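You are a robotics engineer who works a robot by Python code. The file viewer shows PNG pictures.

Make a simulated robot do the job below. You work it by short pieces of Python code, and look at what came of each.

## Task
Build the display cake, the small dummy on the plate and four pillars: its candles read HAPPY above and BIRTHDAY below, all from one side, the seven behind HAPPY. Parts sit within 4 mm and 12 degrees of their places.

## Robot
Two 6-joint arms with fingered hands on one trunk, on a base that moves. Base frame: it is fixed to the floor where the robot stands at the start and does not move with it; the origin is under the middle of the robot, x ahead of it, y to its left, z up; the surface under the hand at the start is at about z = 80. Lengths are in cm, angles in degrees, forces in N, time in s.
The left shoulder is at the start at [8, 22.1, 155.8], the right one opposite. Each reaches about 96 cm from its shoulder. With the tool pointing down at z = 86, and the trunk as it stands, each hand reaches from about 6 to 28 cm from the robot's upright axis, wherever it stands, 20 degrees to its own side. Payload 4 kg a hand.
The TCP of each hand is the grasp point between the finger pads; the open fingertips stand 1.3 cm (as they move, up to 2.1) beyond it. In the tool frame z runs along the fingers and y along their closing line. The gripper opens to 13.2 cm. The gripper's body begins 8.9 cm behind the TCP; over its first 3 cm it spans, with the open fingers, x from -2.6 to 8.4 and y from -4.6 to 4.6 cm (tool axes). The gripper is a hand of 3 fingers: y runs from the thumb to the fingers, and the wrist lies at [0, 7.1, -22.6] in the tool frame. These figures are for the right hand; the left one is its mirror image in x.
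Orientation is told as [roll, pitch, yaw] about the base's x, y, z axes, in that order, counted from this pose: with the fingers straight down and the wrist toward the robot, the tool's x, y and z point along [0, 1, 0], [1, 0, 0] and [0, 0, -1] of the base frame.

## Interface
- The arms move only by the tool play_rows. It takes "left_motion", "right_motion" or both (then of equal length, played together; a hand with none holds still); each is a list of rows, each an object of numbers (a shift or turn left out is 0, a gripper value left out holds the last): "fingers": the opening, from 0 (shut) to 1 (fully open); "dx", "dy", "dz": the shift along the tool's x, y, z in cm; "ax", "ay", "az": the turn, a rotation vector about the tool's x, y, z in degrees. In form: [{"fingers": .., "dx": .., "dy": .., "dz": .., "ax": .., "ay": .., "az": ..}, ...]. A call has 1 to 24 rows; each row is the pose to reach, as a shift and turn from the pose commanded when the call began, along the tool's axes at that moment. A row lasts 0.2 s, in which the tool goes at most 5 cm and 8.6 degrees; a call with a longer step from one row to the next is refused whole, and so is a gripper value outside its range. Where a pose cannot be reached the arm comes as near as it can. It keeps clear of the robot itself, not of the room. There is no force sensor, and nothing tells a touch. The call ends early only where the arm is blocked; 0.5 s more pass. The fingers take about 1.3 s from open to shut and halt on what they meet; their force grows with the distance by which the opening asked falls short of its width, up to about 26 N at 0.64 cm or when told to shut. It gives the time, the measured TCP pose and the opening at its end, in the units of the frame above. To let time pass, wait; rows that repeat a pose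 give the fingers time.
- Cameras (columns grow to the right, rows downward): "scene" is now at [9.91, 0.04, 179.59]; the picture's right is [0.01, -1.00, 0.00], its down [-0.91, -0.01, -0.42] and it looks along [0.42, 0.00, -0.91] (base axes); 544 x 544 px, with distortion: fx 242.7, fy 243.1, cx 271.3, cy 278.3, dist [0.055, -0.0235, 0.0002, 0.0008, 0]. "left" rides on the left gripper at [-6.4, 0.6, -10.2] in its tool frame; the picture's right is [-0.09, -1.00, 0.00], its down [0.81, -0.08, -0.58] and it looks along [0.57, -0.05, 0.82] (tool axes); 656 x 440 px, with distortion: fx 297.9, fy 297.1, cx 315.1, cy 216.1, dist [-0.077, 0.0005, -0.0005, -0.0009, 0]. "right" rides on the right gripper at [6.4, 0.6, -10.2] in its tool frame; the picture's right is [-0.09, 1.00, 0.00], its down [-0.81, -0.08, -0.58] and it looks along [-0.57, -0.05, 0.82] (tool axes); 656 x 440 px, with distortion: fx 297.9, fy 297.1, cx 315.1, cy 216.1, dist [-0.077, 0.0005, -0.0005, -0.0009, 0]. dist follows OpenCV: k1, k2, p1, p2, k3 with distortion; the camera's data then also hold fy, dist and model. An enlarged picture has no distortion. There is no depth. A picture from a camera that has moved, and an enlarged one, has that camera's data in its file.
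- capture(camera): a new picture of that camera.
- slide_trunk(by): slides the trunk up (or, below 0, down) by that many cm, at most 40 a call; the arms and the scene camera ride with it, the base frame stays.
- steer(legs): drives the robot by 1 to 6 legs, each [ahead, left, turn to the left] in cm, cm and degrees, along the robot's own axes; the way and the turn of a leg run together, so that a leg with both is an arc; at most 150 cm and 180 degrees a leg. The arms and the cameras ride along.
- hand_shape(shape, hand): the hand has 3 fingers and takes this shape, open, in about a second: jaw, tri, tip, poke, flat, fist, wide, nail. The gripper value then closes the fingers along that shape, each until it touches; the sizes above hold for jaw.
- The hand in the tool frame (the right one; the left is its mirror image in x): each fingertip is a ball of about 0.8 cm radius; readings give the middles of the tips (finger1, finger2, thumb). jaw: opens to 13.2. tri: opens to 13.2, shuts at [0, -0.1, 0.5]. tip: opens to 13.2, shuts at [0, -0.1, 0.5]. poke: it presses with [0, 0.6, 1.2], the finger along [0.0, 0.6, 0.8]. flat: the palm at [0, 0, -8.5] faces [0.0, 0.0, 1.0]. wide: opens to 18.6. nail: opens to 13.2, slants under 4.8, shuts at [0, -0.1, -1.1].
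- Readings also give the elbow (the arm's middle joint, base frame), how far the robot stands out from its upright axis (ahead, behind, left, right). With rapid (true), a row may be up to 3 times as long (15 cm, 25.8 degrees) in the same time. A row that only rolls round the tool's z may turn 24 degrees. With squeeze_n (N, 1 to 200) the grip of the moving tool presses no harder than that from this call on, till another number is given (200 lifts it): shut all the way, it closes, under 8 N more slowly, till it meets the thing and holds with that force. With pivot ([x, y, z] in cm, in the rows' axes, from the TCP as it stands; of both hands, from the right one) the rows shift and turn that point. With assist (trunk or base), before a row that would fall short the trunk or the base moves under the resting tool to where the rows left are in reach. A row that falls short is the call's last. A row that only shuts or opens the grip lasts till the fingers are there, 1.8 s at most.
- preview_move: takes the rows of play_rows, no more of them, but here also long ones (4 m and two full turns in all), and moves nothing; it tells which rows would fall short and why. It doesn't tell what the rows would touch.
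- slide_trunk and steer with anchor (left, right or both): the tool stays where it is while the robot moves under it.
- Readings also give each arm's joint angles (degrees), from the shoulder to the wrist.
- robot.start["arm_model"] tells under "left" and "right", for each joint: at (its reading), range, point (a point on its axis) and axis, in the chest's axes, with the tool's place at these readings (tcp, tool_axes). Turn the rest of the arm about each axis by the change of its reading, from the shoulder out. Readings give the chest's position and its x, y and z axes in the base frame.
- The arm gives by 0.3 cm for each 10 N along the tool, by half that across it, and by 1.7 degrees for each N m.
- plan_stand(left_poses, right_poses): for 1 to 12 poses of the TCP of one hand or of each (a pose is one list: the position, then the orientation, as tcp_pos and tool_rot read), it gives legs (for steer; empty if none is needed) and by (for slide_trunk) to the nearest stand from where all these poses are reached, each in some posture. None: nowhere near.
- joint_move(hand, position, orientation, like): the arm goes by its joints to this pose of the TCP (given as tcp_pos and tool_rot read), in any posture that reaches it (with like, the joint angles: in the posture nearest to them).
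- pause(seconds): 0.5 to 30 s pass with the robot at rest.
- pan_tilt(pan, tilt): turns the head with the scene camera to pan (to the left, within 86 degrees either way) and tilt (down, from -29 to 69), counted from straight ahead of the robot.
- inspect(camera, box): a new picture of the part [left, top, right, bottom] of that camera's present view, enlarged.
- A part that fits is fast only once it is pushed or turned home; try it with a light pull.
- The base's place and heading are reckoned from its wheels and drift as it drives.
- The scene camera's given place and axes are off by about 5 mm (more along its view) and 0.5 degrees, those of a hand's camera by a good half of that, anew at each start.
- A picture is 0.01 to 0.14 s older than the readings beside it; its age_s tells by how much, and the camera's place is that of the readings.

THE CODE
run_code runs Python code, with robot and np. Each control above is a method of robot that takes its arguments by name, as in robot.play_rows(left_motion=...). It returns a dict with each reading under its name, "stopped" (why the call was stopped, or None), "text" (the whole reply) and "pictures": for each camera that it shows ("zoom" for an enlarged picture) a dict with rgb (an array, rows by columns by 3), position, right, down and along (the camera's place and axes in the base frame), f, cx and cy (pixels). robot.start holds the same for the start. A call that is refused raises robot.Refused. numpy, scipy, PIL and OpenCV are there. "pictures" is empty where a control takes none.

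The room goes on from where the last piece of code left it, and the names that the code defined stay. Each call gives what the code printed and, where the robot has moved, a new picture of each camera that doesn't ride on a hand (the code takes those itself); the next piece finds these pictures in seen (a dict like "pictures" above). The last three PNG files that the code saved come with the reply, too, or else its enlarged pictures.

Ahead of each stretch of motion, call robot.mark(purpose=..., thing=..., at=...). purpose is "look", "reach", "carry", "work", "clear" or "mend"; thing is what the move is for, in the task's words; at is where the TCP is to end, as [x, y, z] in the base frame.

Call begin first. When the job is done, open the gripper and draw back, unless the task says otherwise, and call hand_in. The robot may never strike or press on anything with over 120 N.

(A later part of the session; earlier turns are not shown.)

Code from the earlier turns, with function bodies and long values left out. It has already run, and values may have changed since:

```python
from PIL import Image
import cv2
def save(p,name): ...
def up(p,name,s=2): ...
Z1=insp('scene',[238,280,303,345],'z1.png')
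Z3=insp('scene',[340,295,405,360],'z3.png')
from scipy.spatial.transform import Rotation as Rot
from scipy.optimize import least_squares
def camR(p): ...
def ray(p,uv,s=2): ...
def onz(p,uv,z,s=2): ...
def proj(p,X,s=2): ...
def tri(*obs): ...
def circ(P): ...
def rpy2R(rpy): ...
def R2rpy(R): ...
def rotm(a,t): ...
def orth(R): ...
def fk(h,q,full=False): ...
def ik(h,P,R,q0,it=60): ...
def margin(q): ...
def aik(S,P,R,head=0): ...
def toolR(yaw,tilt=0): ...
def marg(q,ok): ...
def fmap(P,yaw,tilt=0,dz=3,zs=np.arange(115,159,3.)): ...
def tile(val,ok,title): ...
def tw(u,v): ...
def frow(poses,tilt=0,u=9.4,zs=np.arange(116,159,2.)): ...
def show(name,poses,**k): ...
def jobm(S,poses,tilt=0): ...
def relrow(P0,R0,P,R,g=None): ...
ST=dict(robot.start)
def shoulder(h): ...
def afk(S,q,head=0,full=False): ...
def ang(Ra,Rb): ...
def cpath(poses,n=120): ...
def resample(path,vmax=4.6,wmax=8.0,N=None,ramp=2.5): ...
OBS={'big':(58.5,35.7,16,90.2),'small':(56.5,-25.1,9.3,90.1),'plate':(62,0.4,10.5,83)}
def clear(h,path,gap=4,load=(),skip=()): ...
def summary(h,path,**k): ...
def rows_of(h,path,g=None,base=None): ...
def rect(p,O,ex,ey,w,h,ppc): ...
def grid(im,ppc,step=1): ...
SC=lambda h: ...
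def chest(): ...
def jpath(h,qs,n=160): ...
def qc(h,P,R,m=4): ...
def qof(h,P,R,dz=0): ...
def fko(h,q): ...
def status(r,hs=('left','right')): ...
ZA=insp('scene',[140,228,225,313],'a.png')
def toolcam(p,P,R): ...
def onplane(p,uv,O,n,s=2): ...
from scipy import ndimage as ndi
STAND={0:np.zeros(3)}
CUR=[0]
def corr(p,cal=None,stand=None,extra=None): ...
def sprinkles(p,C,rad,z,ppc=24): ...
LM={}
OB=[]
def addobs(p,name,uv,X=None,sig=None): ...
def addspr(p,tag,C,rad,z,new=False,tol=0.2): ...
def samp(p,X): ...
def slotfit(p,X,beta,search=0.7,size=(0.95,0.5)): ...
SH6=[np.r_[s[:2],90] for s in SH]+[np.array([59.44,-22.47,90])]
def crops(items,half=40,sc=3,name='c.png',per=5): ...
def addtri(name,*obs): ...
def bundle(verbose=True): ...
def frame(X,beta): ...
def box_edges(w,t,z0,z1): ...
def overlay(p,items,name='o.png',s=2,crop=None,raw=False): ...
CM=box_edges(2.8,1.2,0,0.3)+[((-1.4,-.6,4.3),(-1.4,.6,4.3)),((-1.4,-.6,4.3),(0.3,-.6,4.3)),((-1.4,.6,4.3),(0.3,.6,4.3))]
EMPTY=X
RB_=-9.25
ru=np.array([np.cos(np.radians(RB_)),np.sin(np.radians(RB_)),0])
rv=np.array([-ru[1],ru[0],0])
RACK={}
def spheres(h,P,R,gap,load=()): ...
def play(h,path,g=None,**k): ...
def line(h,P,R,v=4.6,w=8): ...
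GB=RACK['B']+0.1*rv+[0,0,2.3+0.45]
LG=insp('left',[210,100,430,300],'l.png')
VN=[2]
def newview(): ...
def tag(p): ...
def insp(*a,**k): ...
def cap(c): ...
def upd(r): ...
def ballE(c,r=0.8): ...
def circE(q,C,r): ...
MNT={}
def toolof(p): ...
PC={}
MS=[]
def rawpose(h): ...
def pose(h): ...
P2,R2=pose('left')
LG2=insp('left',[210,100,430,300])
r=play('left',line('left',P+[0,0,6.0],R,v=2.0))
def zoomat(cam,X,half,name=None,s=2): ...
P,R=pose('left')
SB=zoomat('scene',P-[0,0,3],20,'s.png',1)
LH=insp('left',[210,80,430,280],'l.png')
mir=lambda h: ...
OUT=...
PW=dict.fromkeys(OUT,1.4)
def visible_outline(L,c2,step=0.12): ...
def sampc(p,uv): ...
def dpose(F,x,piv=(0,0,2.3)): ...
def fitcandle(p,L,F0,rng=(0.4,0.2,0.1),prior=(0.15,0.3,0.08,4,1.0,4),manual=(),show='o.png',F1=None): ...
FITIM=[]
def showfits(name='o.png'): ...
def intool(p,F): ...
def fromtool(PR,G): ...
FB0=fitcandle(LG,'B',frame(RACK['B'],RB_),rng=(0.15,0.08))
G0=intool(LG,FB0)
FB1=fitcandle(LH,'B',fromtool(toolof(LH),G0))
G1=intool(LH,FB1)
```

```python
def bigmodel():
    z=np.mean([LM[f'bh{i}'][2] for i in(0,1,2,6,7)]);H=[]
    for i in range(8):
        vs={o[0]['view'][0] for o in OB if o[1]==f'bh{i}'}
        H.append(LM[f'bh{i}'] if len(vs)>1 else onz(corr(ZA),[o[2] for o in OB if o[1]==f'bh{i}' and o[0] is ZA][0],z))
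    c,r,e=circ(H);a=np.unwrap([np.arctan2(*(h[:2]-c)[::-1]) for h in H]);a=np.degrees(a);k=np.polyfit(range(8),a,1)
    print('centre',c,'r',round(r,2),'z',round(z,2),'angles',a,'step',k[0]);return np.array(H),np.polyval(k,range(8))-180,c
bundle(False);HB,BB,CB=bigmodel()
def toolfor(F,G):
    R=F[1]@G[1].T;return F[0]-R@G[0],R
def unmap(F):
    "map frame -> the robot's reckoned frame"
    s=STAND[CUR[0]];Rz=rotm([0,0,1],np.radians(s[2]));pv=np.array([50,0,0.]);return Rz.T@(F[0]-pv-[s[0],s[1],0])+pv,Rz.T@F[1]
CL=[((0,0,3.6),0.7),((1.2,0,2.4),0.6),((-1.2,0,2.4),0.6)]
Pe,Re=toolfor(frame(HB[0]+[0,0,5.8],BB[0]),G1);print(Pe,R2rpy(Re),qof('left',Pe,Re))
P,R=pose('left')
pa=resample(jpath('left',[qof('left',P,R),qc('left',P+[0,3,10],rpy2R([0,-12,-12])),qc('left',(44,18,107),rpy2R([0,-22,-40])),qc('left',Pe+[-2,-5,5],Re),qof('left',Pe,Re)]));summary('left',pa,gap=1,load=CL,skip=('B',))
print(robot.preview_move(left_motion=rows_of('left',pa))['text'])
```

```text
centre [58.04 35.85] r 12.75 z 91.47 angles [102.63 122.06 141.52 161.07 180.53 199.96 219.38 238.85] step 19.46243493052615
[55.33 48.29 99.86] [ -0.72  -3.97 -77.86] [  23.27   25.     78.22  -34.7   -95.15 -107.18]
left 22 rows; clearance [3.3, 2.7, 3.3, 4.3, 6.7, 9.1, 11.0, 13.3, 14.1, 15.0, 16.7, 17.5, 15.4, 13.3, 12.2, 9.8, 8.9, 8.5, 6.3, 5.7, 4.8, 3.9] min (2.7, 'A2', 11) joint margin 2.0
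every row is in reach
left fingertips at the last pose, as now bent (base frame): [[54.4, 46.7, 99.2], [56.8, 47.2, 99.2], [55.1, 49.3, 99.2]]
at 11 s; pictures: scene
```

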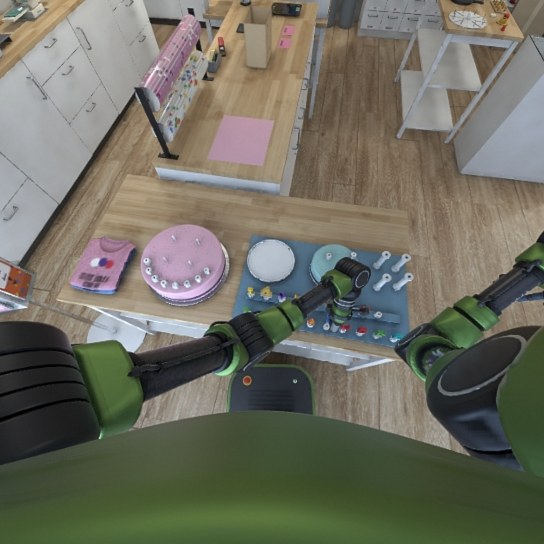

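```python
CMD={};OFF=[]
def getcmd(h):
    k=h+' fingertips at the last pose, as now bent (base frame)';f=lambda **a:np.mean(robot.preview_move(**{h+'_motion':[a]})[k],0)
    A=[(f(**{d:151.37}),f(**{d:-151.37})) for d in('dx','dy','dz')];R=orth(np.array([(a-b)/302.74 for a,b in A]).T)
    CMD[h]=(np.mean(A,(0,1))-R@np.mean(ST[h+'_fingertips'],0),R);return CMD[h]
def offs(h):
    P,R=pose(h);c=CMD[h];return P-c[0],Rot.from_matrix(R@c[1].T).as_rotvec(degrees=True)
def cmdpath(h,path,oend=None):
    "desired poses -> commanded poses; the present offset fades into oend"
    o=np.concatenate(offs(h));oe=o if oend is None else np.array(oend,float);out=[]
    for i,(P,R) in enumerate(path):
        w=(i+1)/len(path);oo=o*(1-w)+oe*w;out.append((P-oo[:3],Rot.from_rotvec(-oo[3:],degrees=True).as_matrix()@R))
    return out
def playm(paths,g={},oend={},**k):
    cp={h:cmdpath(h,p,oend.get(h)) for h,p in paths.items()};n=len(next(iter(cp.values())))
    gs={h:(list(g[h]) if isinstance(g.get(h),(list,np.ndarray)) else [g.get(h)]*n) for h in cp}
    for i in range(0,n,24):
        r=upd(robot.play_rows(**{h+'_motion':rows_of(h,cp[h][i:i+24],gs[h][i:i+24],CMD[h]) for h in cp},**k))
        for h in cp: CMD[h]=cp[h][i:i+24][-1]
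        if r.get('stopped') or any('short' in x for x in r):
            print('!!',r['text']);[getcmd(h) for h in cp];break
    for h in cp:
        P,R=pose(h);o=offs(h);e=paths[h][-1];OFF.append((h,ST[h+'_joint angles'],np.concatenate(o),P))
        print(h,'at',P,R2rpy(R).round(1),'gap',ST[h+'_finger_gap'],'err',P-e[0],Rot.from_matrix(R@e[1].T).as_rotvec(degrees=True),'off',o[0],'t',ST['t'],'chest z',ST['chest position'][2])
    return r
def play(h,path,g=None,oend=None,**k): return playm({h:path},{h:g},{h:oend},**k)
for h in('left','right'): getcmd(h);print(h,offs(h))
robot.mark(purpose='carry',thing='candle B',at=[55.3,48.3,94.1])
r=play('left',pa)
LC=cap('left');up(LC,'l.png',1.5);SC_=zoomat('scene',HB[0]+[0,0,3],22,'s.png',1)
```

```text
Traceback (most recent call last):
  File "code32", line 28, in <module>
    for h in('left','right'): getcmd(h);print(h,offs(h))
                              ~~~~~~^^^
  File "code32", line 5, in getcmd
    A=[(f(**{d:151.37}),f(**{d:-151.37})) for d in('dx','dy','dz')];R=orth(np.array([(a-b)/302.74 for a,b in A]).T)
        ~^^^^^^^^^^^^^^
  File "code32", line 4, in <lambda>
    k=h+' fingertips at the last pose, as now bent (base frame)';f=lambda **a:np.mean(robot.preview_move(**{h+'_motion':[a]})[k],0)
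                                                                                      ~~~~~~~~~~~~~~~~~~^^^^^^^^^^^^^^^^^^^^^
Refused: 151.37 is not a number from -150 to 150
at 11 s; pictures: none, as the robot has not moved
```

```python
def getcmd(h):
    k=h+' fingertips at the last pose, as now bent (base frame)';f=lambda **a:np.mean(robot.preview_move(**{h+'_motion':[a]})[k],0)
    A=[(f(**{d:141.37}),f(**{d:-141.37})) for d in('dx','dy','dz')];R=orth(np.array([(a-b)/282.74 for a,b in A]).T)
    CMD[h]=(np.mean(A,(0,1))-R@np.mean(ST[h+'_fingertips'],0),R);return CMD[h]
for h in('left','right'): getcmd(h);print(h,offs(h))
assert np.linalg.norm(offs('left')[0])<0.6
robot.mark(purpose='carry',thing='candle B',at=[55.3,48.3,94.1])
r=play('left',pa)
LC=cap('left');up(LC,'l.png',1.5);SC_=zoomat('scene',HB[0]+[0,0,3],22,'s.png',1)
```

```text
left (array([0.  , 0.01, 0.17]), array([0.09, 0.01, 0.  ]))
right (array([-0.16,  0.05,  0.09]), array([ 0.07, -0.04,  0.03]))
left at [55.33 48.36 99.8 ] [ -0.9  -4.1 -78. ] gap 0.98 err [-0.    0.07 -0.06] [-0.13  0.13 -0.19] off [0.   0.08 0.1 ] t 15.7 chest z 151.38
at 16 s; pictures: scene, l.png, s.png
```

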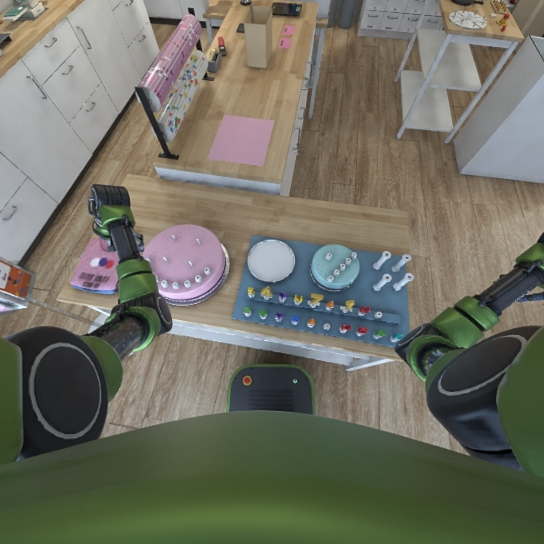

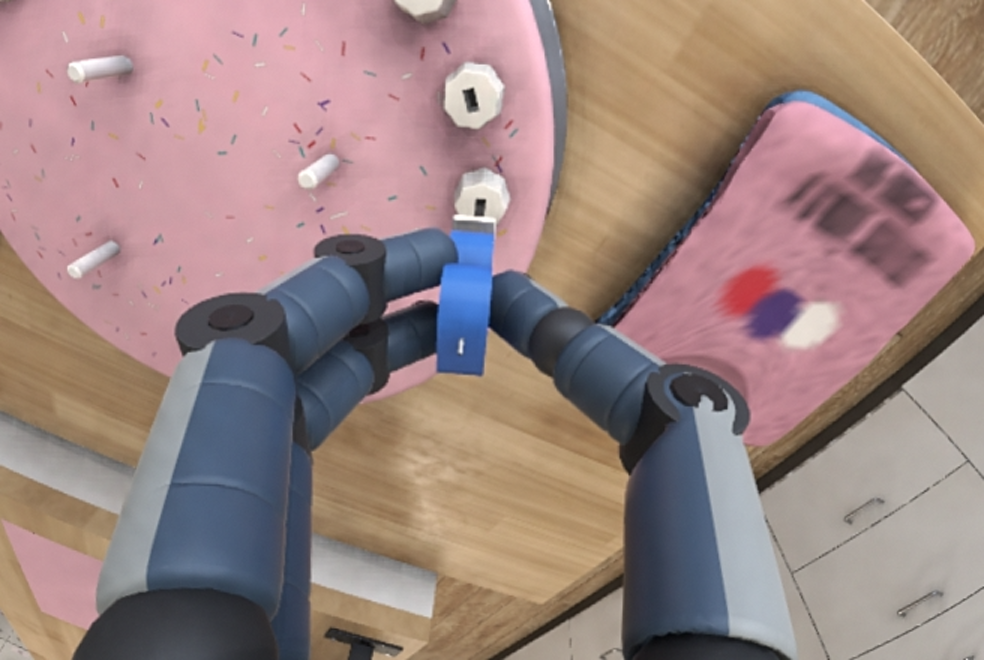

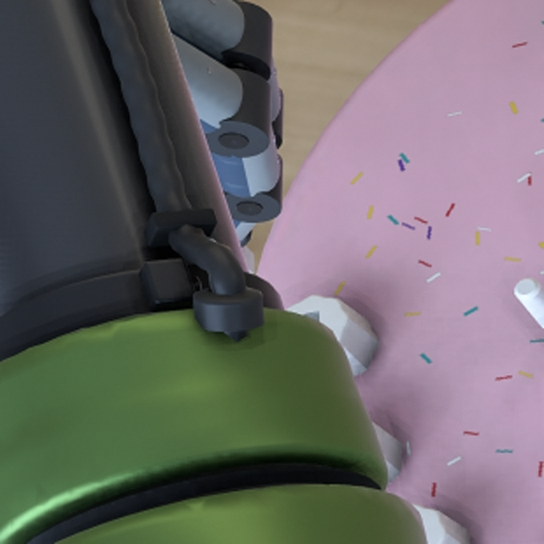

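```python
SS=(0.84,0.44)
LD=insp('left',[20,0,420,270]);LE=insp('left',[210,60,430,260])
ZS=insp('scene',[303,237,367,301],'s.png',1)
for p in(LD,): addspr(p,'big',CB,14.5,89.8,tol=0.12)
addspr(ZS,'small',(56.5,-25.3),8,87.9,tol=0.12)
for i in range(6):
    X,uv,sz=slotfit(ZS,np.r_[SH6[i][:2]-[0,.3],89.58],45.5,0.6,SS);addobs(ZS,f'sh{i}',uv,X)
X,uv,sz=slotfit(LD,HB[1],BB[1],0.5,SS);print(X-HB[1],sz);addobs(LD,'bh1',uv,X)
X,uv,sz=slotfit(LE,HB[0],BB[0],0.0,SS);print(X-HB[0],sz)
FB2=fitcandle(LE,'B',fromtool(toolof(LE),G0),F1=fromtool(toolof(LE),G1),rng=(0.15,0.08));showfits()
bundle()
```

```text
big 105 found 79 matched, shift [0.35 0.05]
small 39 found 15 matched, shift [ 0.01 -0.01]
[0.34 0.12 0.  ] (np.float64(0.85), np.float64(0.45))
[-0.17  0.02  0.  ] (np.float64(0.87), np.float64(0.45))
fit B: delta [-0.04  0.14  0.09 -3.41  0.14  1.3 ] inliers 82 / 89 tang shift [-0.04 -0.07  0.09]
scene [ 0.26 -0.66  1.   -0.57 -0.1  -0.25] +- [0.22 0.2  0.24 0.1  0.11 0.06]
left [ 0.04  0.02 -0.19  0.21  0.11  0.03] +- [0.06 0.16 0.2  0.08 0.07 0.07]
right [0.26 0.18 0.47 0.15 0.02 0.1 ] +- [0.1  0.16 0.22 0.19 0.21 0.14]
tops [89.82 87.85] stands {}
('scene', 1):130/0.2/1.0 ('scene', 0):64/0.1/0.8 ('left', 0):33/0.4/8.0 ('left', 0):66/0.2/15.5 ('right', 0):15/0.7/1.3 ('scene', 0):18/0.1/0.2 ('right', 0):16/0.6/1.0 ('left', 1):5/0.1/0.2 ('left', 1):6/0.2/0.4 ('scene', 0):10/0.2/0.7 ('right', 0):5/0.1/0.3 ('right', 0):4/0.4/0.5 ('scene', 0):1/1.2/1.2 ('scene', 1):4/0.5/1.2 ('left', 2):1/0.1/0.1 ('left', 4):1/0.0/0.0 ('scene', 4):1/0.0/0.0 ('left', 5):80/0.1/0.5 ('scene', 5):21/0.1/0.3
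at 16 s; pictures: s.png, o.png
```

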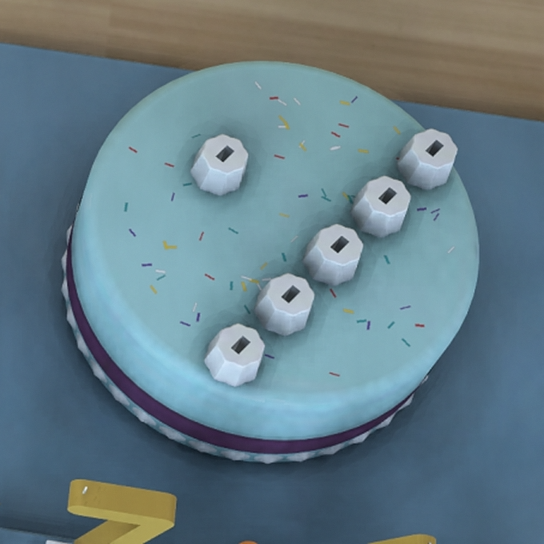

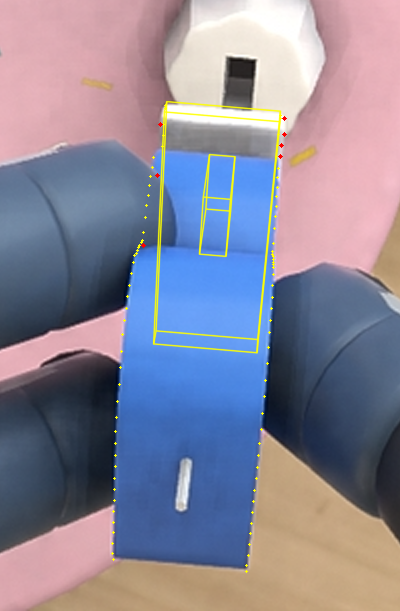

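```python
def updrack():
    global ru,rv,RB_
    zf=np.mean([LM[k][2] for k in('wB','wA1')])-4.92;zb=np.mean([LM[f'p7{k}'][2] for k in range(4)])-0.3
    I_=onz(corr(Z1),(223,218),zb+4.92);E_=slotfit(Z3,np.r_[EMPTY[:2],zb],-9.25,0.6,SS)[0];d=(I_-E_)[:2]
    RB_=-np.degrees(np.arctan2(*d));rv=np.r_[d/np.linalg.norm(d),0];ru=np.array([rv[1],-rv[0],0])
    Bc=np.r_[LM['rB'][:2],zf]
    for i,n in enumerate('T P1 Y1 E A1 B H1 D P2 R'.split()): RACK[n]=Bc-6.2*(i-5)*rv
    for i,n in enumerate('I N4 Y2 N S7 A2 N1 H2'.split()): RACK[n]=E_-6.2*(i-8)*rv
    print('rack',round(RB_,2),round(np.linalg.norm(d)/8,3),'zf',round(zf,2),'zb',round(zb,2),'rB',LM['rB'],'A2',RACK['A2']-LM['wA2'],'A1',RACK['A1']-LM['wA1'])
updrack();HB,BB,CB=bigmodel()
FB0=fitcandle(LG,'B',frame(RACK['B'],RB_),rng=(0.3,0.15,0.08),prior=(0.1,0.3,0.03,2,0.3,2),show=None);G0=intool(LG,FB0)
FB2=fitcandle(LE,'B',fromtool(toolof(LE),G0),F1=FB2,rng=(0.3,0.15,0.08),prior=(0.1,0.3,0.05,4,0.7,4),show=None);G=intool(LE,FB2)
print(G0[0],G[0],'slot',HB[0],onz(corr(LE),slotfit(LE,HB[0],BB[0],0,SS)[1],HB[0][2]))
Ft=frame(HB[0]+[0,0,1.75],BB[0]);Pe,Re=toolfor(Ft,G);print(Pe-pose('left')[0])
r=play('left',line('left',Pe,Re,v=2.0))
def tipoff(h,G,Ft):
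    F=fromtool(pose(h),G);d=Ft[1].T@(F[0]+F[1]@[0,0,-1.2]-Ft[0]);print('tang tip in slot frame',d,'turn',Rot.from_matrix(Ft[1].T@F[1]).as_rotvec(degrees=True));return d
tipoff('left',G,frame(HB[0],BB[0]))
LF=insp('left',[210,60,430,260]);a=overlay(LF,[(fromtool(pose('left'),G),box_edges(2.8,1.2,0,0.3)+box_edges(.7,.3,-1.2,0),(255,255,0)),(frame(HB[0],BB[0]),box_edges(.84,.44,0,0),(255,0,0)),(frame(HB[1],BB[1]),box_edges(.84,.44,0,0),(255,0,0))],crop=(400,0,900,888))
```

```text
rack -9.32 6.199 zf 82.59 zb 84.2 rB [ 32.7  -21.34  82.67] A2 [-0.01  0.01 -4.92] A1 [-0.05  0.02 -4.93]
centre [58.28 35.74] r 12.76 z 91.49 angles [102.62 122.03 141.48 161.   180.46 199.91 219.33 238.8 ] step 19.458339626401024
fit B: delta [ 0.01  0.07 -0.03 -0.01 -0.04  0.17] inliers 94 / 96 tang shift [ 0.01  0.07 -0.03]
fit B: delta [-0.21  0.12  0.09 -3.61  0.21  1.5 ] inliers 69 / 86 tang shift [-0.22 -0.1   0.1 ]
[-0.22  0.01  2.62] [-0.01 -0.01  2.53] slot [55.49 48.19 91.49] [55.5  48.21 91.49]
[ 0.15 -0.03 -4.03]
left at [55.54 48.29 95.48] [  0.   -3.4 -78.6] gap 0.91 err [ 0.06 -0.04 -0.28] [-0.02 -0.18  0.3 ] off [ 0.07  0.04 -0.18] t 17.0 chest z 151.38
tang tip in slot frame [-0.07  0.06  0.27] turn [0.06 0.17 0.3 ]
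at 17 s; pictures: scene, o.png
```

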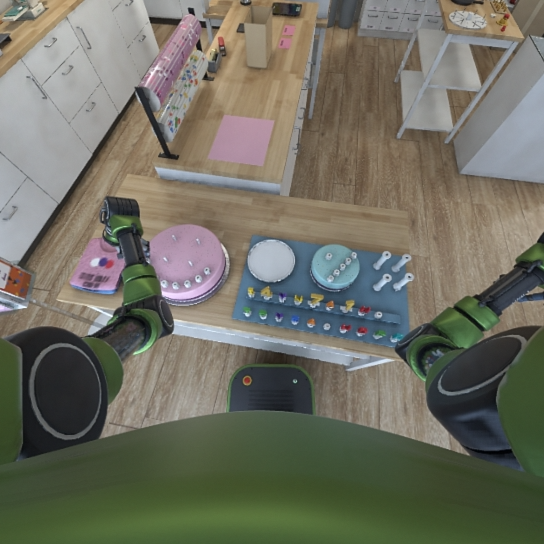

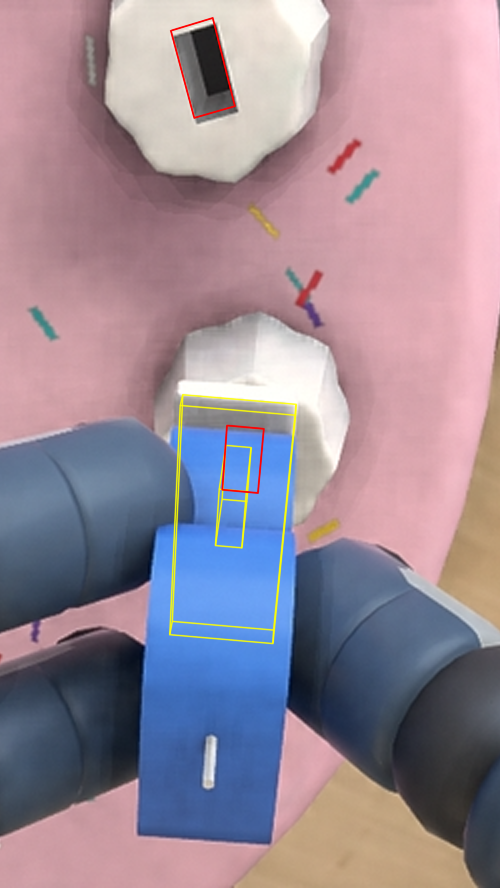

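```python
LD2=insp('left',[20,0,420,270]);addspr(LD2,'big',CB,14.5,89.8,tol=0.12)
X,uv,sz=slotfit(LF,HB[1],BB[1],0.3,SS);addobs(LF,'bh1',uv,X);print(X-HB[1])
addobs(LE,'bh0',slotfit(LE,HB[0],BB[0],0,SS)[1]);OB.pop()
bundle();updrack();HB,BB,CB=bigmodel()
FB0=fitcandle(LG,'B',frame(RACK['B'],RB_),rng=(0.2,0.1,0.08),prior=(0.1,0.3,0.03,2,0.3,2),show=None);G0=intool(LG,FB0)
FB1=fitcandle(LH,'B',fromtool(toolof(LH),G0),F1=dpose(fromtool(toolof(LH),G0),np.array([0,.15,0,-4,0,0])),rng=(0.12,0.08),prior=(0.1,0.3,0.05,4,0.7,4));G1=intool(LH,FB1)
FB2=fitcandle(LF,'B',fromtool(toolof(LF),G0),F1=fromtool(toolof(LF),G1),rng=(0.1,0.08),prior=(0.1,0.3,0.05,4,0.7,4));G=intool(LF,FB2);showfits()
print(G0[0],G1[0],G[0]);tipoff('left',G,frame(HB[0],BB[0]));tipoff('left',G1,frame(HB[0],BB[0]))
```

```text
big 73 found 50 matched, shift [-0.01  0.13]
[0.04 0.04 0.  ]
scene [ 0.3  -0.67  0.98 -0.55 -0.11 -0.26] +- [0.21 0.19 0.24 0.09 0.11 0.06]
left [ 0.01  0.03 -0.23  0.21  0.1   0.02] +- [0.06 0.16 0.2  0.07 0.07 0.07]
right [0.28 0.21 0.45 0.15 0.02 0.09] +- [0.1  0.15 0.21 0.19 0.21 0.14]
tops [89.82 87.88] stands {}
('scene', 1):130/0.1/1.0 ('scene', 0):64/0.1/0.8 ('left', 0):33/0.4/7.9 ('left', 0):66/0.2/15.5 ('right', 0):15/0.7/1.3 ('scene', 0):18/0.1/0.3 ('right', 0):16/0.6/1.0 ('left', 1):5/0.1/0.2 ('left', 1):6/0.2/0.4 ('scene', 0):10/0.2/0.7 ('right', 0):5/0.1/0.3 ('right', 0):4/0.4/0.5 ('scene', 0):1/1.2/1.2 ('scene', 1):4/0.5/1.2 ('left', 2):1/0.1/0.1 ('left', 4):1/0.0/0.0 ('scene', 4):1/0.0/0.0 ('left', 5):80/0.1/0.4 ('scene', 5):21/0.1/0.3 ('left', 6):50/0.1/0.5 ('left', 6):1/0.1/0.1
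rack -9.3 6.198 zf 82.63 zb 84.24 rB [ 32.73 -21.37  82.71] A2 [-0.01  0.01 -4.91] A1 [-0.05  0.02 -4.93]
centre [58.31 35.72] r 12.77 z 91.49 angles [102.64 122.06 141.5  161.01 180.48 199.92 219.33 238.79] step 19.454647144789135
fit B: delta [ 0.    0.07 -0.04 -0.01 -0.05  0.16] inliers 94 / 96 tang shift [ 0.01  0.06 -0.04]
fit B: delta [-0.01  0.16  0.02 -4.27  0.21  0.54] inliers 84 / 90 tang shift [-0.03 -0.1   0.03]
fit B: delta [-0.04  0.13  0.04 -2.    0.18  0.1 ] inliers 71 / 79 tang shift [-0.05  0.    0.04]
[-0.24  0.04  2.59] [-0.22  0.03  2.56] [-0.19  0.08  2.54]
tang tip in slot frame [0.14 0.17 0.25] turn [ 1.66  0.17 -1.11]
tang tip in slot frame [0.16 0.07 0.23] turn [-0.61  0.2  -0.67]
at 17 s; pictures: o.png
```

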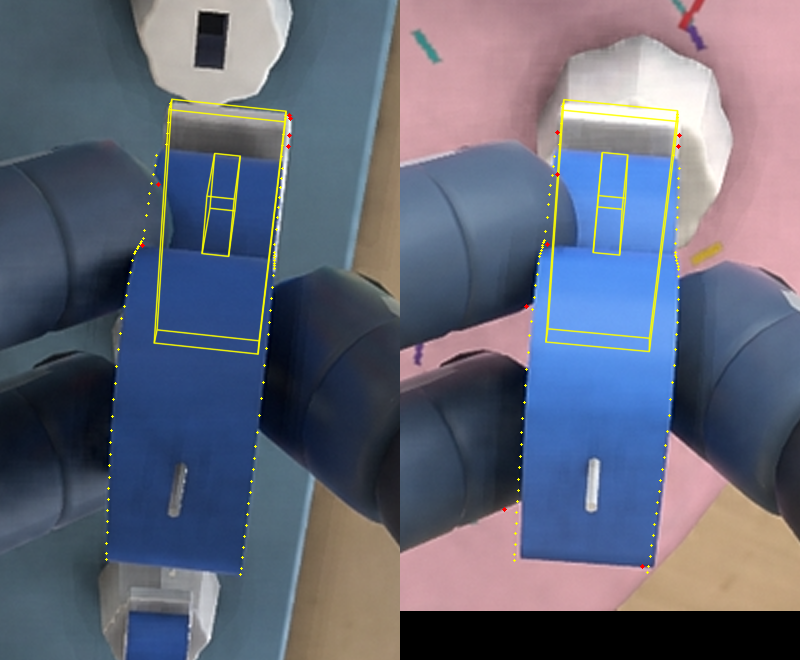

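```python
FB2=fitcandle(LF,'B',fromtool(toolof(LF),G0),F1=FB2,rng=(0.15,0.1,0.08),prior=(0.1,0.3,0.05,4,0.7,4),show=None);G=intool(LF,FB2);tipoff('left',G,frame(HB[0],BB[0]))
def side(ps,box,name='o.png',s=2):
    T=[]
    for p in ps:
        im=cv2.resize(np.asarray(p['rgb']),None,fx=s,fy=s,interpolation=cv2.INTER_CUBIC)[box[1]:box[3],box[0]:box[2]].copy()
        for x in range(0,im.shape[1],50): im[::4,x]=(0,255,0)
        for y in range(0,im.shape[0],50): im[y,::4]=(0,255,0)
        T.append(im)
    Image.fromarray(np.hstack(T)).save(name)
side([LE,LF],(400,250,900,880))
S2_=zoomat('scene',HB[0]+[0,0,1],20,'s.png',1)
```

```text
fit B: delta [-0.05  0.1   0.03 -2.   -0.07  1.29] inliers 83 / 86 tang shift [-0.05 -0.02  0.03]
tang tip in slot frame [0.14 0.15 0.24] turn [ 1.67 -0.12  0.07]
at 17 s; pictures: o.png, s.png
```

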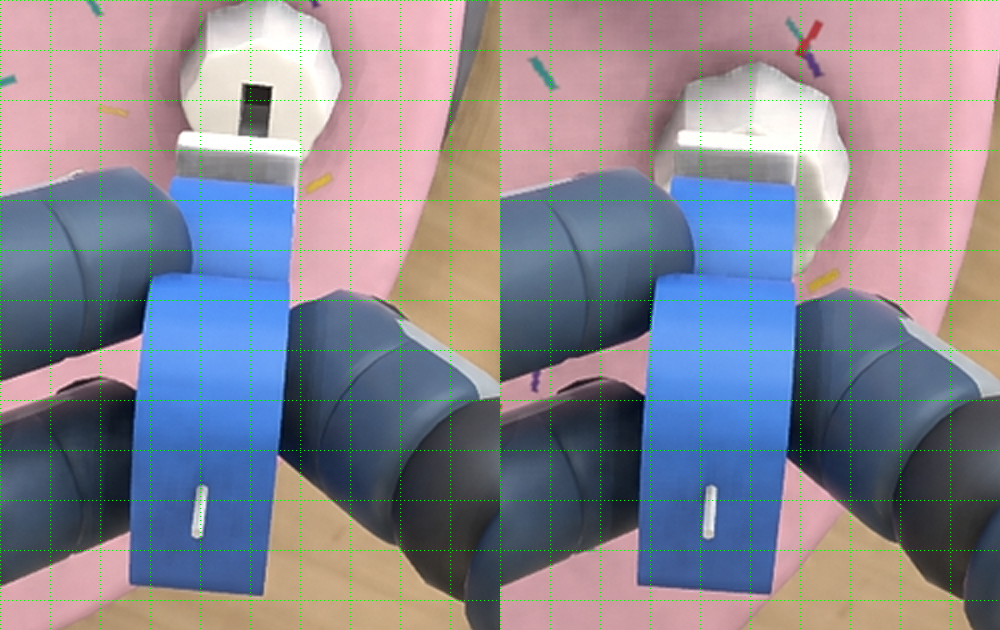

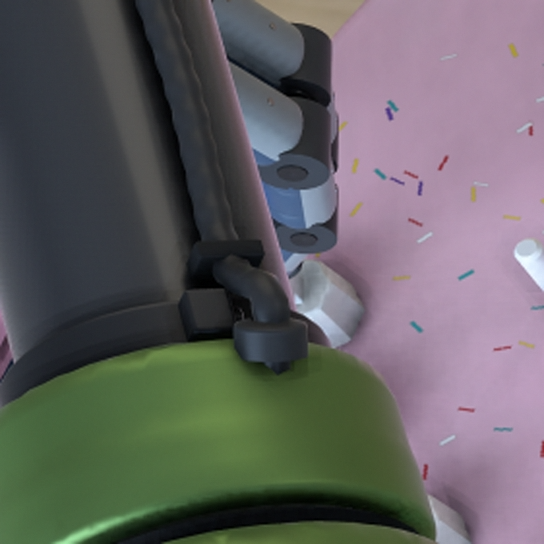

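```python
def refit(h,L,G0,G,rng=(0.12,0.08),show='o.png',prior=(0.1,0.3,0.06,4,0.8,4)):
    p=insp(h,[210,60,430,260] if h=='left' else [205,60,425,260]);F=fitcandle(p,L,fromtool(toolof(p),G0),F1=fromtool(toolof(p),G),rng=rng,prior=prior,show=show);return intool(p,F),p
FITIM.clear()
Pe,Re=toolfor(frame(HB[0]+[0,0,1.5],BB[0]),G)
r=play('left',[(Pe,Re)])
G,p=refit('left','B',G0,G);tipoff('left',G,frame(HB[0],BB[0]));showfits()
```

```text
left at [55.73 48.33 95.67] [  0.3  -1.8 -78.6] gap 0.91 err [ 0.06 -0.03  0.12] [-0.01 -0.23  0.11] off [ 0.13  0.01 -0.06] t 17.7 chest z 151.38
fit B: delta [-0.05  0.1   0.04 -2.06 -0.19  1.35] inliers 83 / 89 tang shift [-0.04 -0.02  0.04]
tang tip in slot frame [-0.06  0.04  0.43] turn [-0.01  0.1   0.17]
at 18 s; pictures: scene, o.png
```

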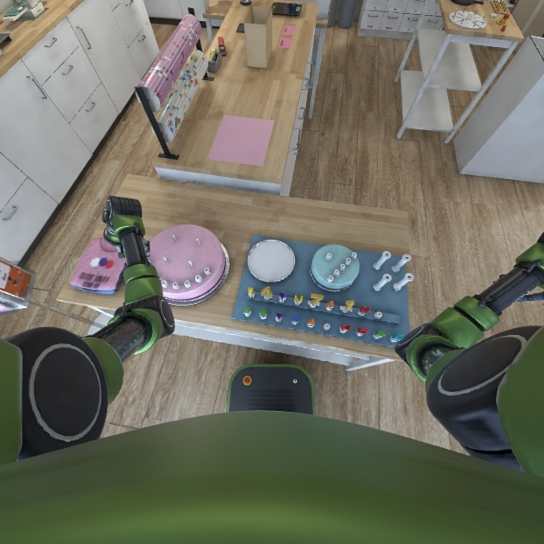

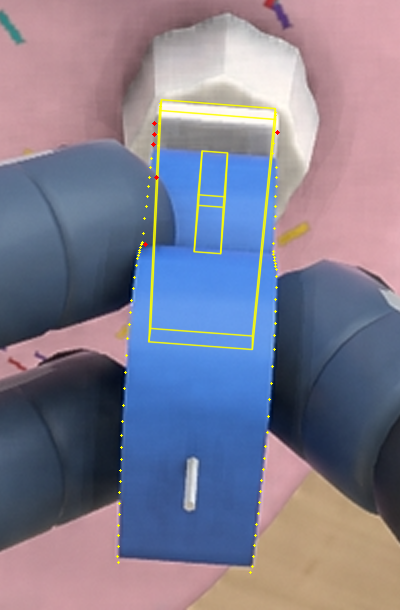

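```python
Pe,Re=toolfor(frame(HB[0]+[0,0,0.75],BB[0]),G);o=np.concatenate(offs('left'));o[:3]=(0.10,0.03,-0.16)
P,R=pose('left');r=play('left',[(np.r_[Pe[:2],P[2]-0.3],Re),(Pe+[0,0,.3],Re),(Pe,Re)],oend=o)
Gp=G;G,p=refit('left','B',G0,G,prior=(0.2,0.3,0.3,4,2,4));tipoff('left',G,frame(HB[0],BB[0]));showfits();print(G[0]-Gp[0])
```

```text
left at [55.62 48.43 95.04] [ -0.2  -1.6 -79.1] gap 0.9 err [-0.04  0.07  0.25] [ 0.04  0.47 -0.36] off [0.06 0.1  0.09] t 18.7 chest z 151.38
fit B: delta [-0.07  0.1   0.12 -1.87 -1.68  1.46] inliers 79 / 83 tang shift [ 0.03 -0.01  0.12]
tang tip in slot frame [ 0.13 -0.08 -0.12] turn [ 0.03 -1.94 -0.28]
[-0.04  0.01 -0.08]
at 19 s; pictures: scene, o.png
```

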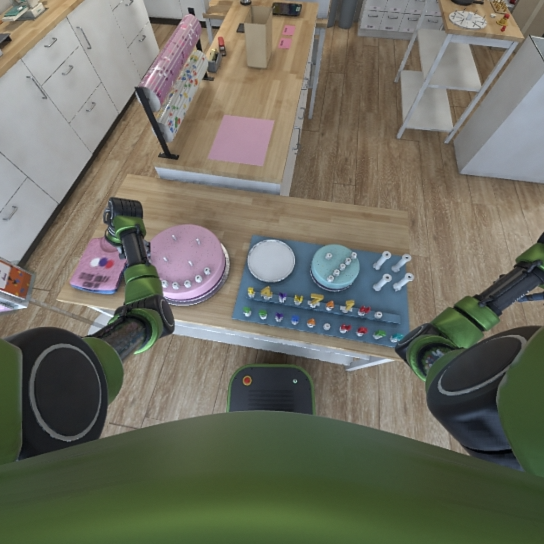

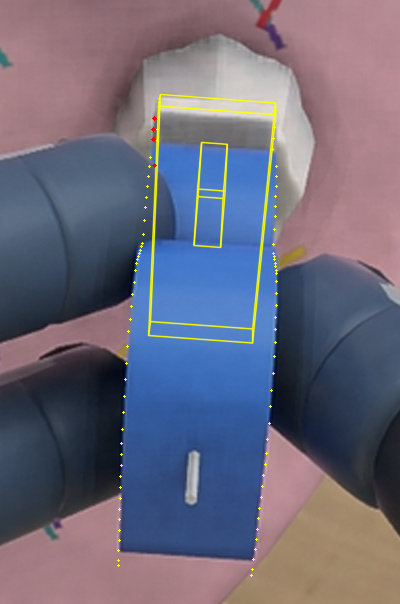

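```python
side([LF,p],(400,250,900,880));print(ST['left_joint angles'],ST['left_fingertips']);[print(o) for o in OFF]
```

```text
[22.4, 23.0, 0.0, 72.7, -37.5, -87.5, -102.7] [[-1.27, 1.24, 0.35], [1.22, 1.24, 0.45], [0.03, -1.15, 0.38]]
('left', [23.5, 24.0, 0.0, 79.5, -35.3, -94.9, -107.6], array([ 0.  ,  0.08,  0.1 , -0.05,  0.14, -0.19]), array([55.33, 48.36, 99.8 ]))
('left', [23.1, 22.9, 0.0, 74.0, -35.7, -88.6, -103.4], array([ 0.07,  0.04, -0.18, -0.07, -0.05,  0.11]), array([55.54, 48.29, 95.48]))
('left', [22.4, 22.9, 0.0, 73.9, -37.3, -88.3, -102.6], array([ 0.13,  0.01, -0.06, -0.08, -0.28,  0.22]), array([55.73, 48.33, 95.67]))
('left', [22.4, 23.0, 0.0, 72.7, -37.5, -87.5, -102.7], array([ 0.06,  0.1 ,  0.09, -0.04,  0.19, -0.14]), array([55.62, 48.43, 95.04]))
at 19 s; pictures: o.png
```

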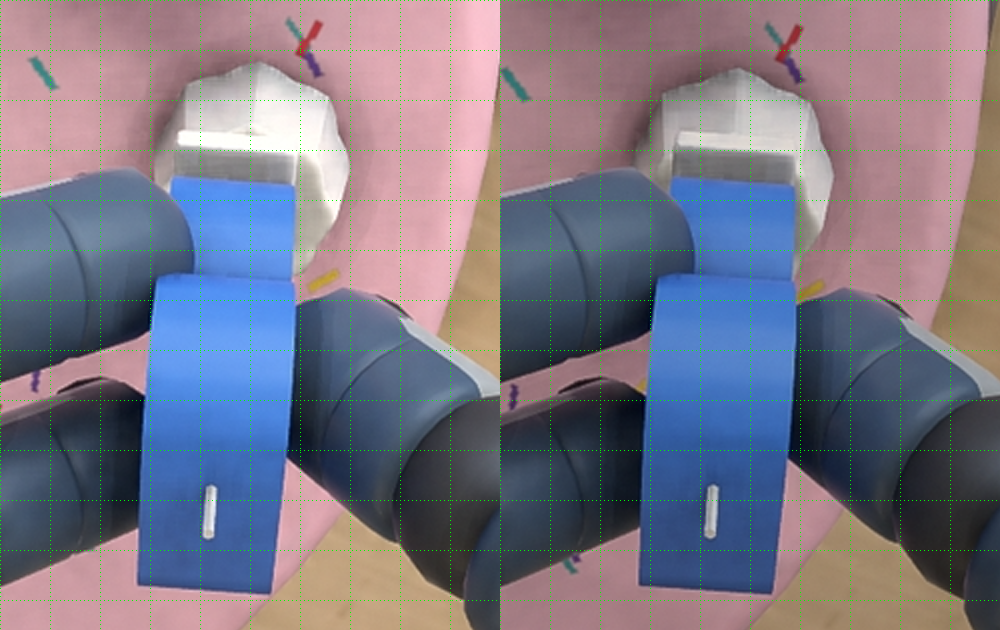

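```python
G=Gp;tipoff('left',G,frame(HB[0],BB[0]));pprev=p
Pe,Re=toolfor(frame(HB[0]+[0,0,0.4],BB[0]),G);o=np.concatenate(offs('left'));o[:3]=(0.08,0.07,0.0);o[3:]*=0.5
P,R=pose('left');r=play('left',[(np.r_[Pe[:2],P[2]-0.25],Re),(Pe,Re)],oend=o)
tipoff('left',G,frame(HB[0],BB[0]));p=insp('left',[210,60,430,260]);side([pprev,p],(400,250,900,880))
```

```text
tang tip in slot frame [ 0.06 -0.09 -0.2 ] turn [-0.14 -0.45 -0.36]
left at [55.59 48.47 94.48] [  0.2  -1.8 -78.6] gap 0.9 err [-0.07  0.11  0.04] [-0.05  0.06  0.17] off [0.01 0.18 0.04] t 19.7 chest z 151.38
tang tip in slot frame [ 0.05 -0.12 -0.76] turn [ 0.04 -0.07  0.17]
at 20 s; pictures: scene, o.png
```

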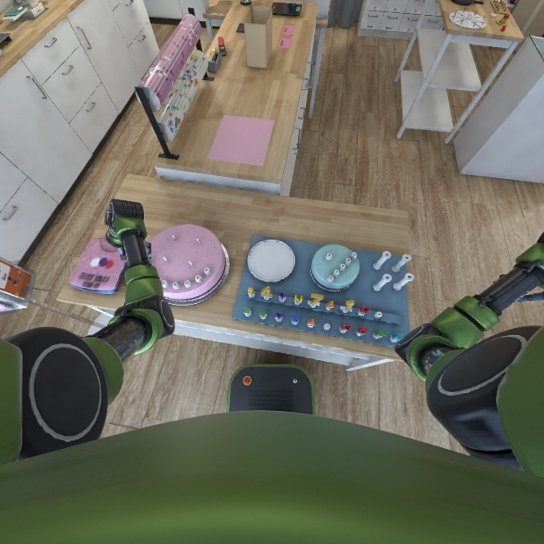

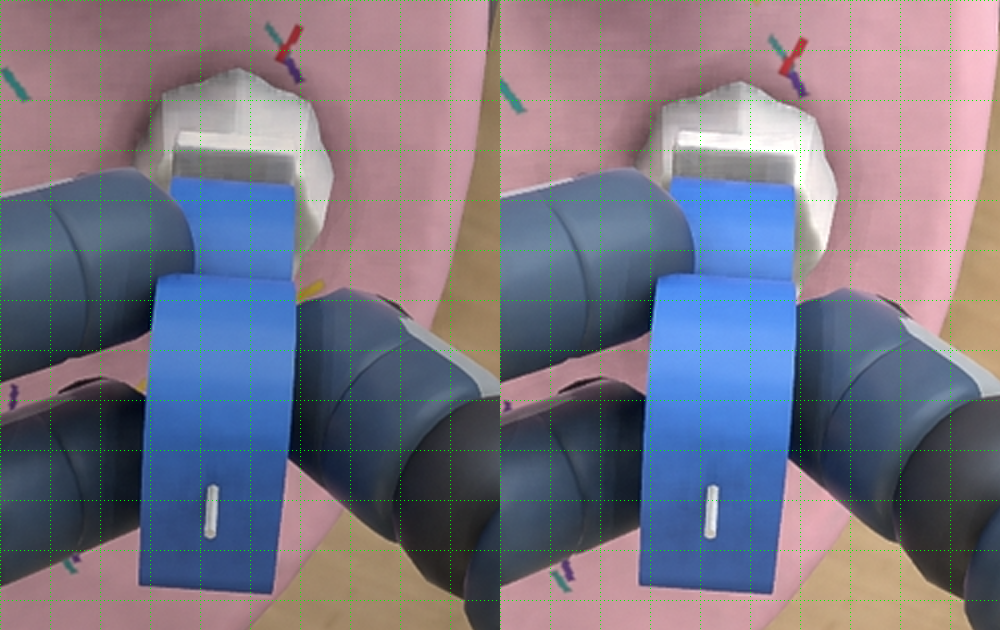

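```python
pprev=p
Pe,Re=toolfor(frame(HB[0]+[0,0,-0.12],BB[0]),G);o=np.concatenate(offs('left'));o[:3]=(0.03,0.14,0.04)
r=play('left',[(Pe+[0,0,.2],Re),(Pe,Re)],oend=o)
tipoff('left',G,frame(HB[0],BB[0]));p=insp('left',[210,60,430,260])
def circ_edges(r,z,n=24): t=np.linspace(0,2*np.pi,n+1);P=np.c_[r*np.cos(t),r*np.sin(t),z+0*t];return list(zip(P[:-1],P[1:]))
a=overlay(p,[(frame(HB[0],BB[0]),box_edges(2.8,1.2,0,0.3),(255,0,0)),(frame(HB[0],BB[0]),circ_edges(1.35,-1.65),(0,255,0)),(frame(HB[1],BB[1]),box_edges(.84,.44,0,0),(255,0,0))],crop=(400,0,900,888))
```

```text
left at [55.69 48.31 94.11] [  0.3  -1.7 -78.6] gap 0.91 err [ 0.02 -0.05  0.19] [ 0.07 -0.08  0.14] off [0.05 0.09 0.23] t 20.3 chest z 151.41
tang tip in slot frame [-0.02  0.05 -1.13] turn [-0.05  0.09  0.14]
at 20 s; pictures: scene, o.png
```

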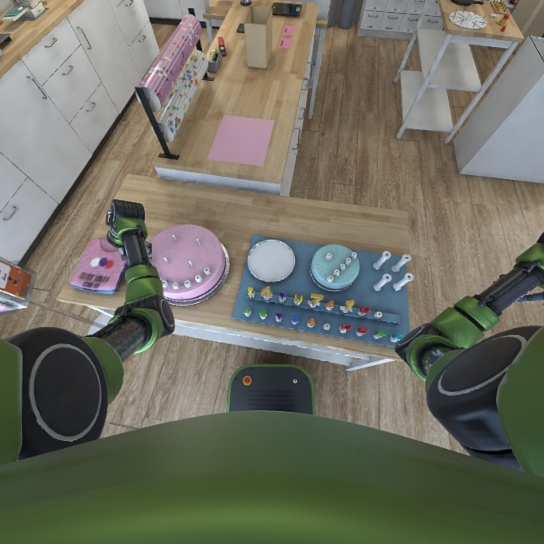

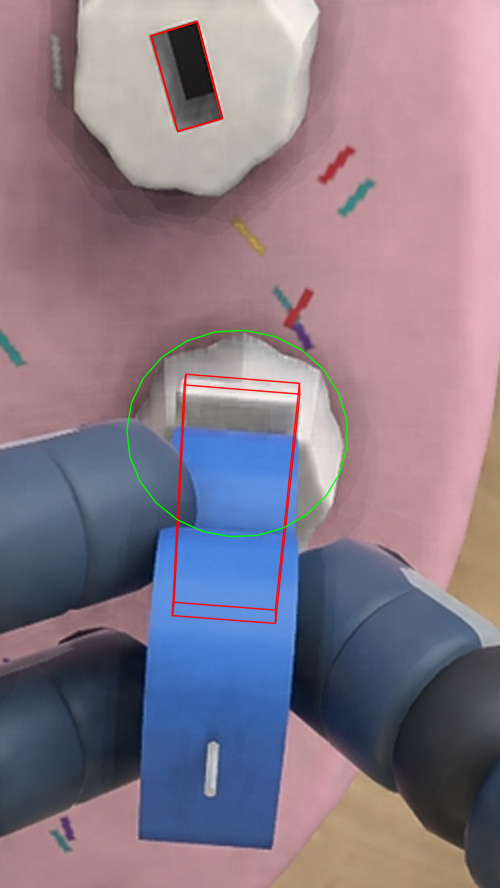

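```python
def resample(path,vmax=4.7,wmax=8.2,N=None,v0=0.16,v1=0.16,acc=0.22,**_):
    d=[0]+[max(np.linalg.norm(b[0]-a[0])/vmax,ang(a[1],b[1])/wmax) for a,b in zip(path[:-1],path[1:])];s=np.cumsum(d)+1e-9*np.arange(len(d))
    g=np.linspace(0,s[-1],400);v=np.minimum(1,np.minimum(np.sqrt(v0**2+2*acc*g),np.sqrt(v1**2+2*acc*(s[-1]-g))));T=np.r_[0,np.cumsum(np.diff(g)/((v[1:]+v[:-1])/2))]
    N=N or max(1,int(np.ceil(T[-1])));out=[]
    for x in np.interp(np.arange(1,N+1)/N*T[-1],T,g):
        j=int(np.clip(np.searchsorted(s,x),1,len(s)-1));f=np.clip((x-s[j-1])/(s[j]-s[j-1]),0,1);a,b=path[j-1],path[j]
        out.append((a[0]+f*(b[0]-a[0]),a[1]@Rot.from_rotvec(f*Rot.from_matrix(a[1].T@b[1]).as_rotvec()).as_matrix()))
    return out
def flypath(h,Pe,Re,up0=3.0,top0=8,top1=4,mid=None,start=None):
    P,R=start or pose(h);Pu=P+[0,0,up0];Pe=np.array(Pe,float)
    qs=[qof(h,Pu,R),qc(h,Pu+[0,0,top0],R)]+(mid or [])+[qc(h,Pe+[0,0,top1],Re),qof(h,Pe,Re)]
    return (cpath([(P,R),(Pu,R)],12) if up0 else [])+jpath(h,qs)
def fly(h,Pe,Re,**k): return resample(flypath(h,Pe,Re,**k))
def grip(h,g,**k):
    r=upd(robot.play_rows(**{h+'_motion':[{'fingers':g}]},**k));pose(h);print(h,'gap',ST[h+'_finger_gap'],ST[h+'_fingertips']);return r
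GZ=dict(B=(-0.1,2.0),A=(0,1.15),Y=(0,2.55),T=(0,3.55),I=(0,3.55),H=(0,2.0),D=(-0.2,3.5),P=(-0.15,1.7),R=(-0.2,1.75))
YC={'left':0.14,'right':0.14}
def grasp_pose(h,F,L,flip):
    gx,gz=GZ[L];R=F[1]@toolR(90+flip);return F[0]+F[1]@[gx,0,0.3+gz+0.45]-R@[0,YC[h],0],R
print(R2rpy(grasp_pose('left',frame(RACK['A1'],RB_),'A',180)[1]),np.mean(MS,0),np.std(MS,0))
OBS.pop('B');OBS['bh0']=(*HB[0][:2],1.4,96.4)
Pg,Rg=grasp_pose('left',frame(RACK['A1'],RB_),'A',180)
pa=fly('left',Pg+[0,0,6],Rg,top0=9,top1=14);summary('left',pa,gap=2.7,skip=('bh0',));print(qof('left',Pg,Rg))
```

```text
[  0.    0.  170.7] [ 0.06  0.   -0.05 -0.02 -0.06  0.03] [0.12 0.06 0.09 0.09 0.1  0.07]
left 21 rows; clearance [2.9, 5.0, 5.8, 6.5, 7.6, 8.1, 8.5, 9.2, 10.7, 11.1, 13.0, 10.9, 9.0, 8.1, 8.3, 6.8, 4.7, 2.7, 1.3, 1.7, 1.7] min (1.3, 'S7', 2) joint margin 21.0
[ -61.84    5.25   79.32  -34.44  -62.94 -117.43]
at 20 s; pictures: none, as the robot has not moved
```

```python
def flypath(h,Pe,Re,up0=3.0,top0=8,top1=8,down1=2.5,mid=None,start=None):
    P,R=start or pose(h);Pu=P+[0,0,up0];Pe=np.array(Pe,float);Pd=Pe+[0,0,down1]
    qs=[qof(h,Pu,R),qc(h,Pu+[0,0,top0],R)]+(mid or [])+[qc(h,Pd+[0,0,top1],Re),qof(h,Pd,Re)]
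    return (cpath([(P,R),(Pu,R)],12) if up0 else [])+jpath(h,qs)+(cpath([(Pd,Re),(Pe,Re)],12) if down1 else [])
robot.mark(purpose='clear',thing='candle B',at=[55.7,48.3,99])
grip('left',0.2)
pa=fly('left',Pg+[0,0,6],Rg,top0=6,top1=12);summary('left',pa,gap=2.7,skip=('bh0',))
robot.mark(purpose='reach',thing='candle A',at=Pg.round(1).tolist())
r=play('left',pa,0.2,oend=np.zeros(6))
def look_rack(h,n,L,F=None,rng=(0.2,0.1,0.08)):
    p=zoomat(h,RACK[n]+[0,0,2.3],80);return fitcandle(p,L,frame(RACK[n],RB_),F1=F,rng=rng,prior=(0.12,0.3,0.03,2,0.3,2)),p
FA,p=look_rack('left','A1','A');showfits()
S2_=zoomat('scene',HB[0]+[0,0,2],20,'s.png',1)
```

```text
left gap 2.69 [[-1.21, 2.04, 0.56], [1.16, 2.03, 0.47], [0.05, -2.2, 0.35]]
left 21 rows; clearance [2.6, 4.7, 4.8, 5.4, 6.5, 6.9, 7.3, 8.6, 9.6, 10.5, 12.4, 10.0, 8.5, 8.1, 8.8, 6.9, 5.5, 3.6, 2.4, 2.0, 1.7] min (1.7, 'A1', 1) joint margin 22.0
left at [ 33.84 -15.18  90.49] [  0.2  -0.1 170.6] gap 2.75 err [-0.04  0.09 -0.04] [-0.17  0.09 -0.11] off [-0.04  0.09 -0.04] t 26.5 chest z 151.16
fit A: delta [ 0.05  0.01  0.01 -0.02 -0.01 -0.36] inliers 81 / 81 tang shift [0.05 0.01 0.01]
at 26 s; pictures: scene, o.png, s.png
```

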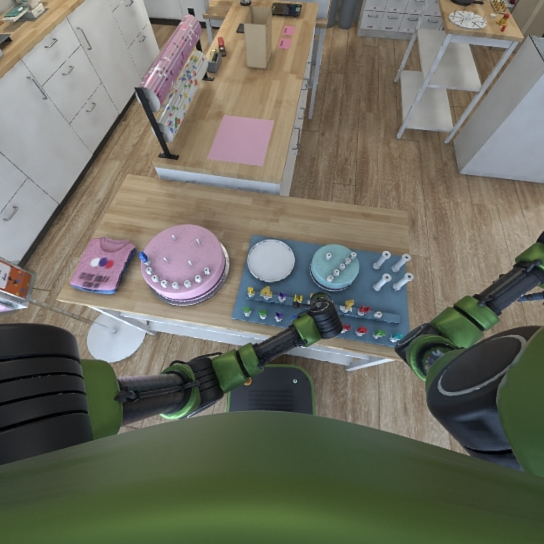

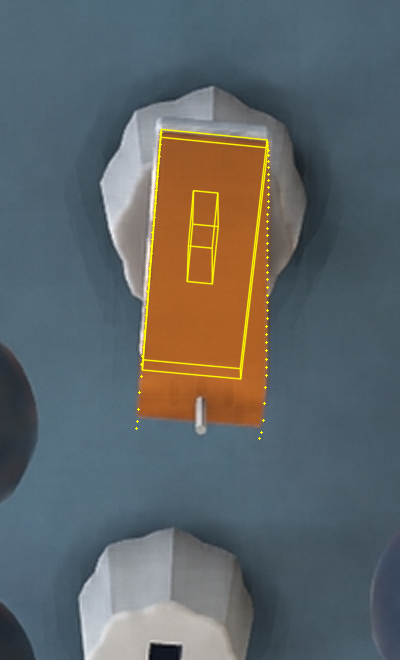

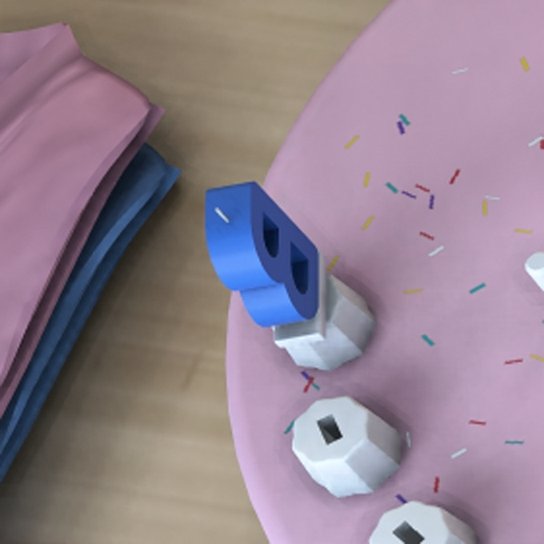

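```python
LA=insp('left',[120,60,500,315]);q=corr(LA)
X,uv,sz=slotfit(LA,RACK['B'],RB_,0.4,SS);print(X-RACK['B'],sz);addobs(LA,'rB',uv,X)
it=[(LA,proj(q,LM[k])) for k in('wA1','wH1','wA2','p70','p73')]+[(p,proj(corr(p),LM['wA1']))];print([u for _,u in it]);crops(it,half=25,sc=4,per=6)
```

```text
[0.01 0.16 0.  ] (np.float64(0.84), np.float64(0.43))
[array([669.88, 403.97]), array([623.9 , 874.42]), array([1056.3 ,  789.78]), array([1163.18,  240.53]), array([1092.9 ,  234.89]), array([660.51, 566.98])]
at 26 s; pictures: c.png
```

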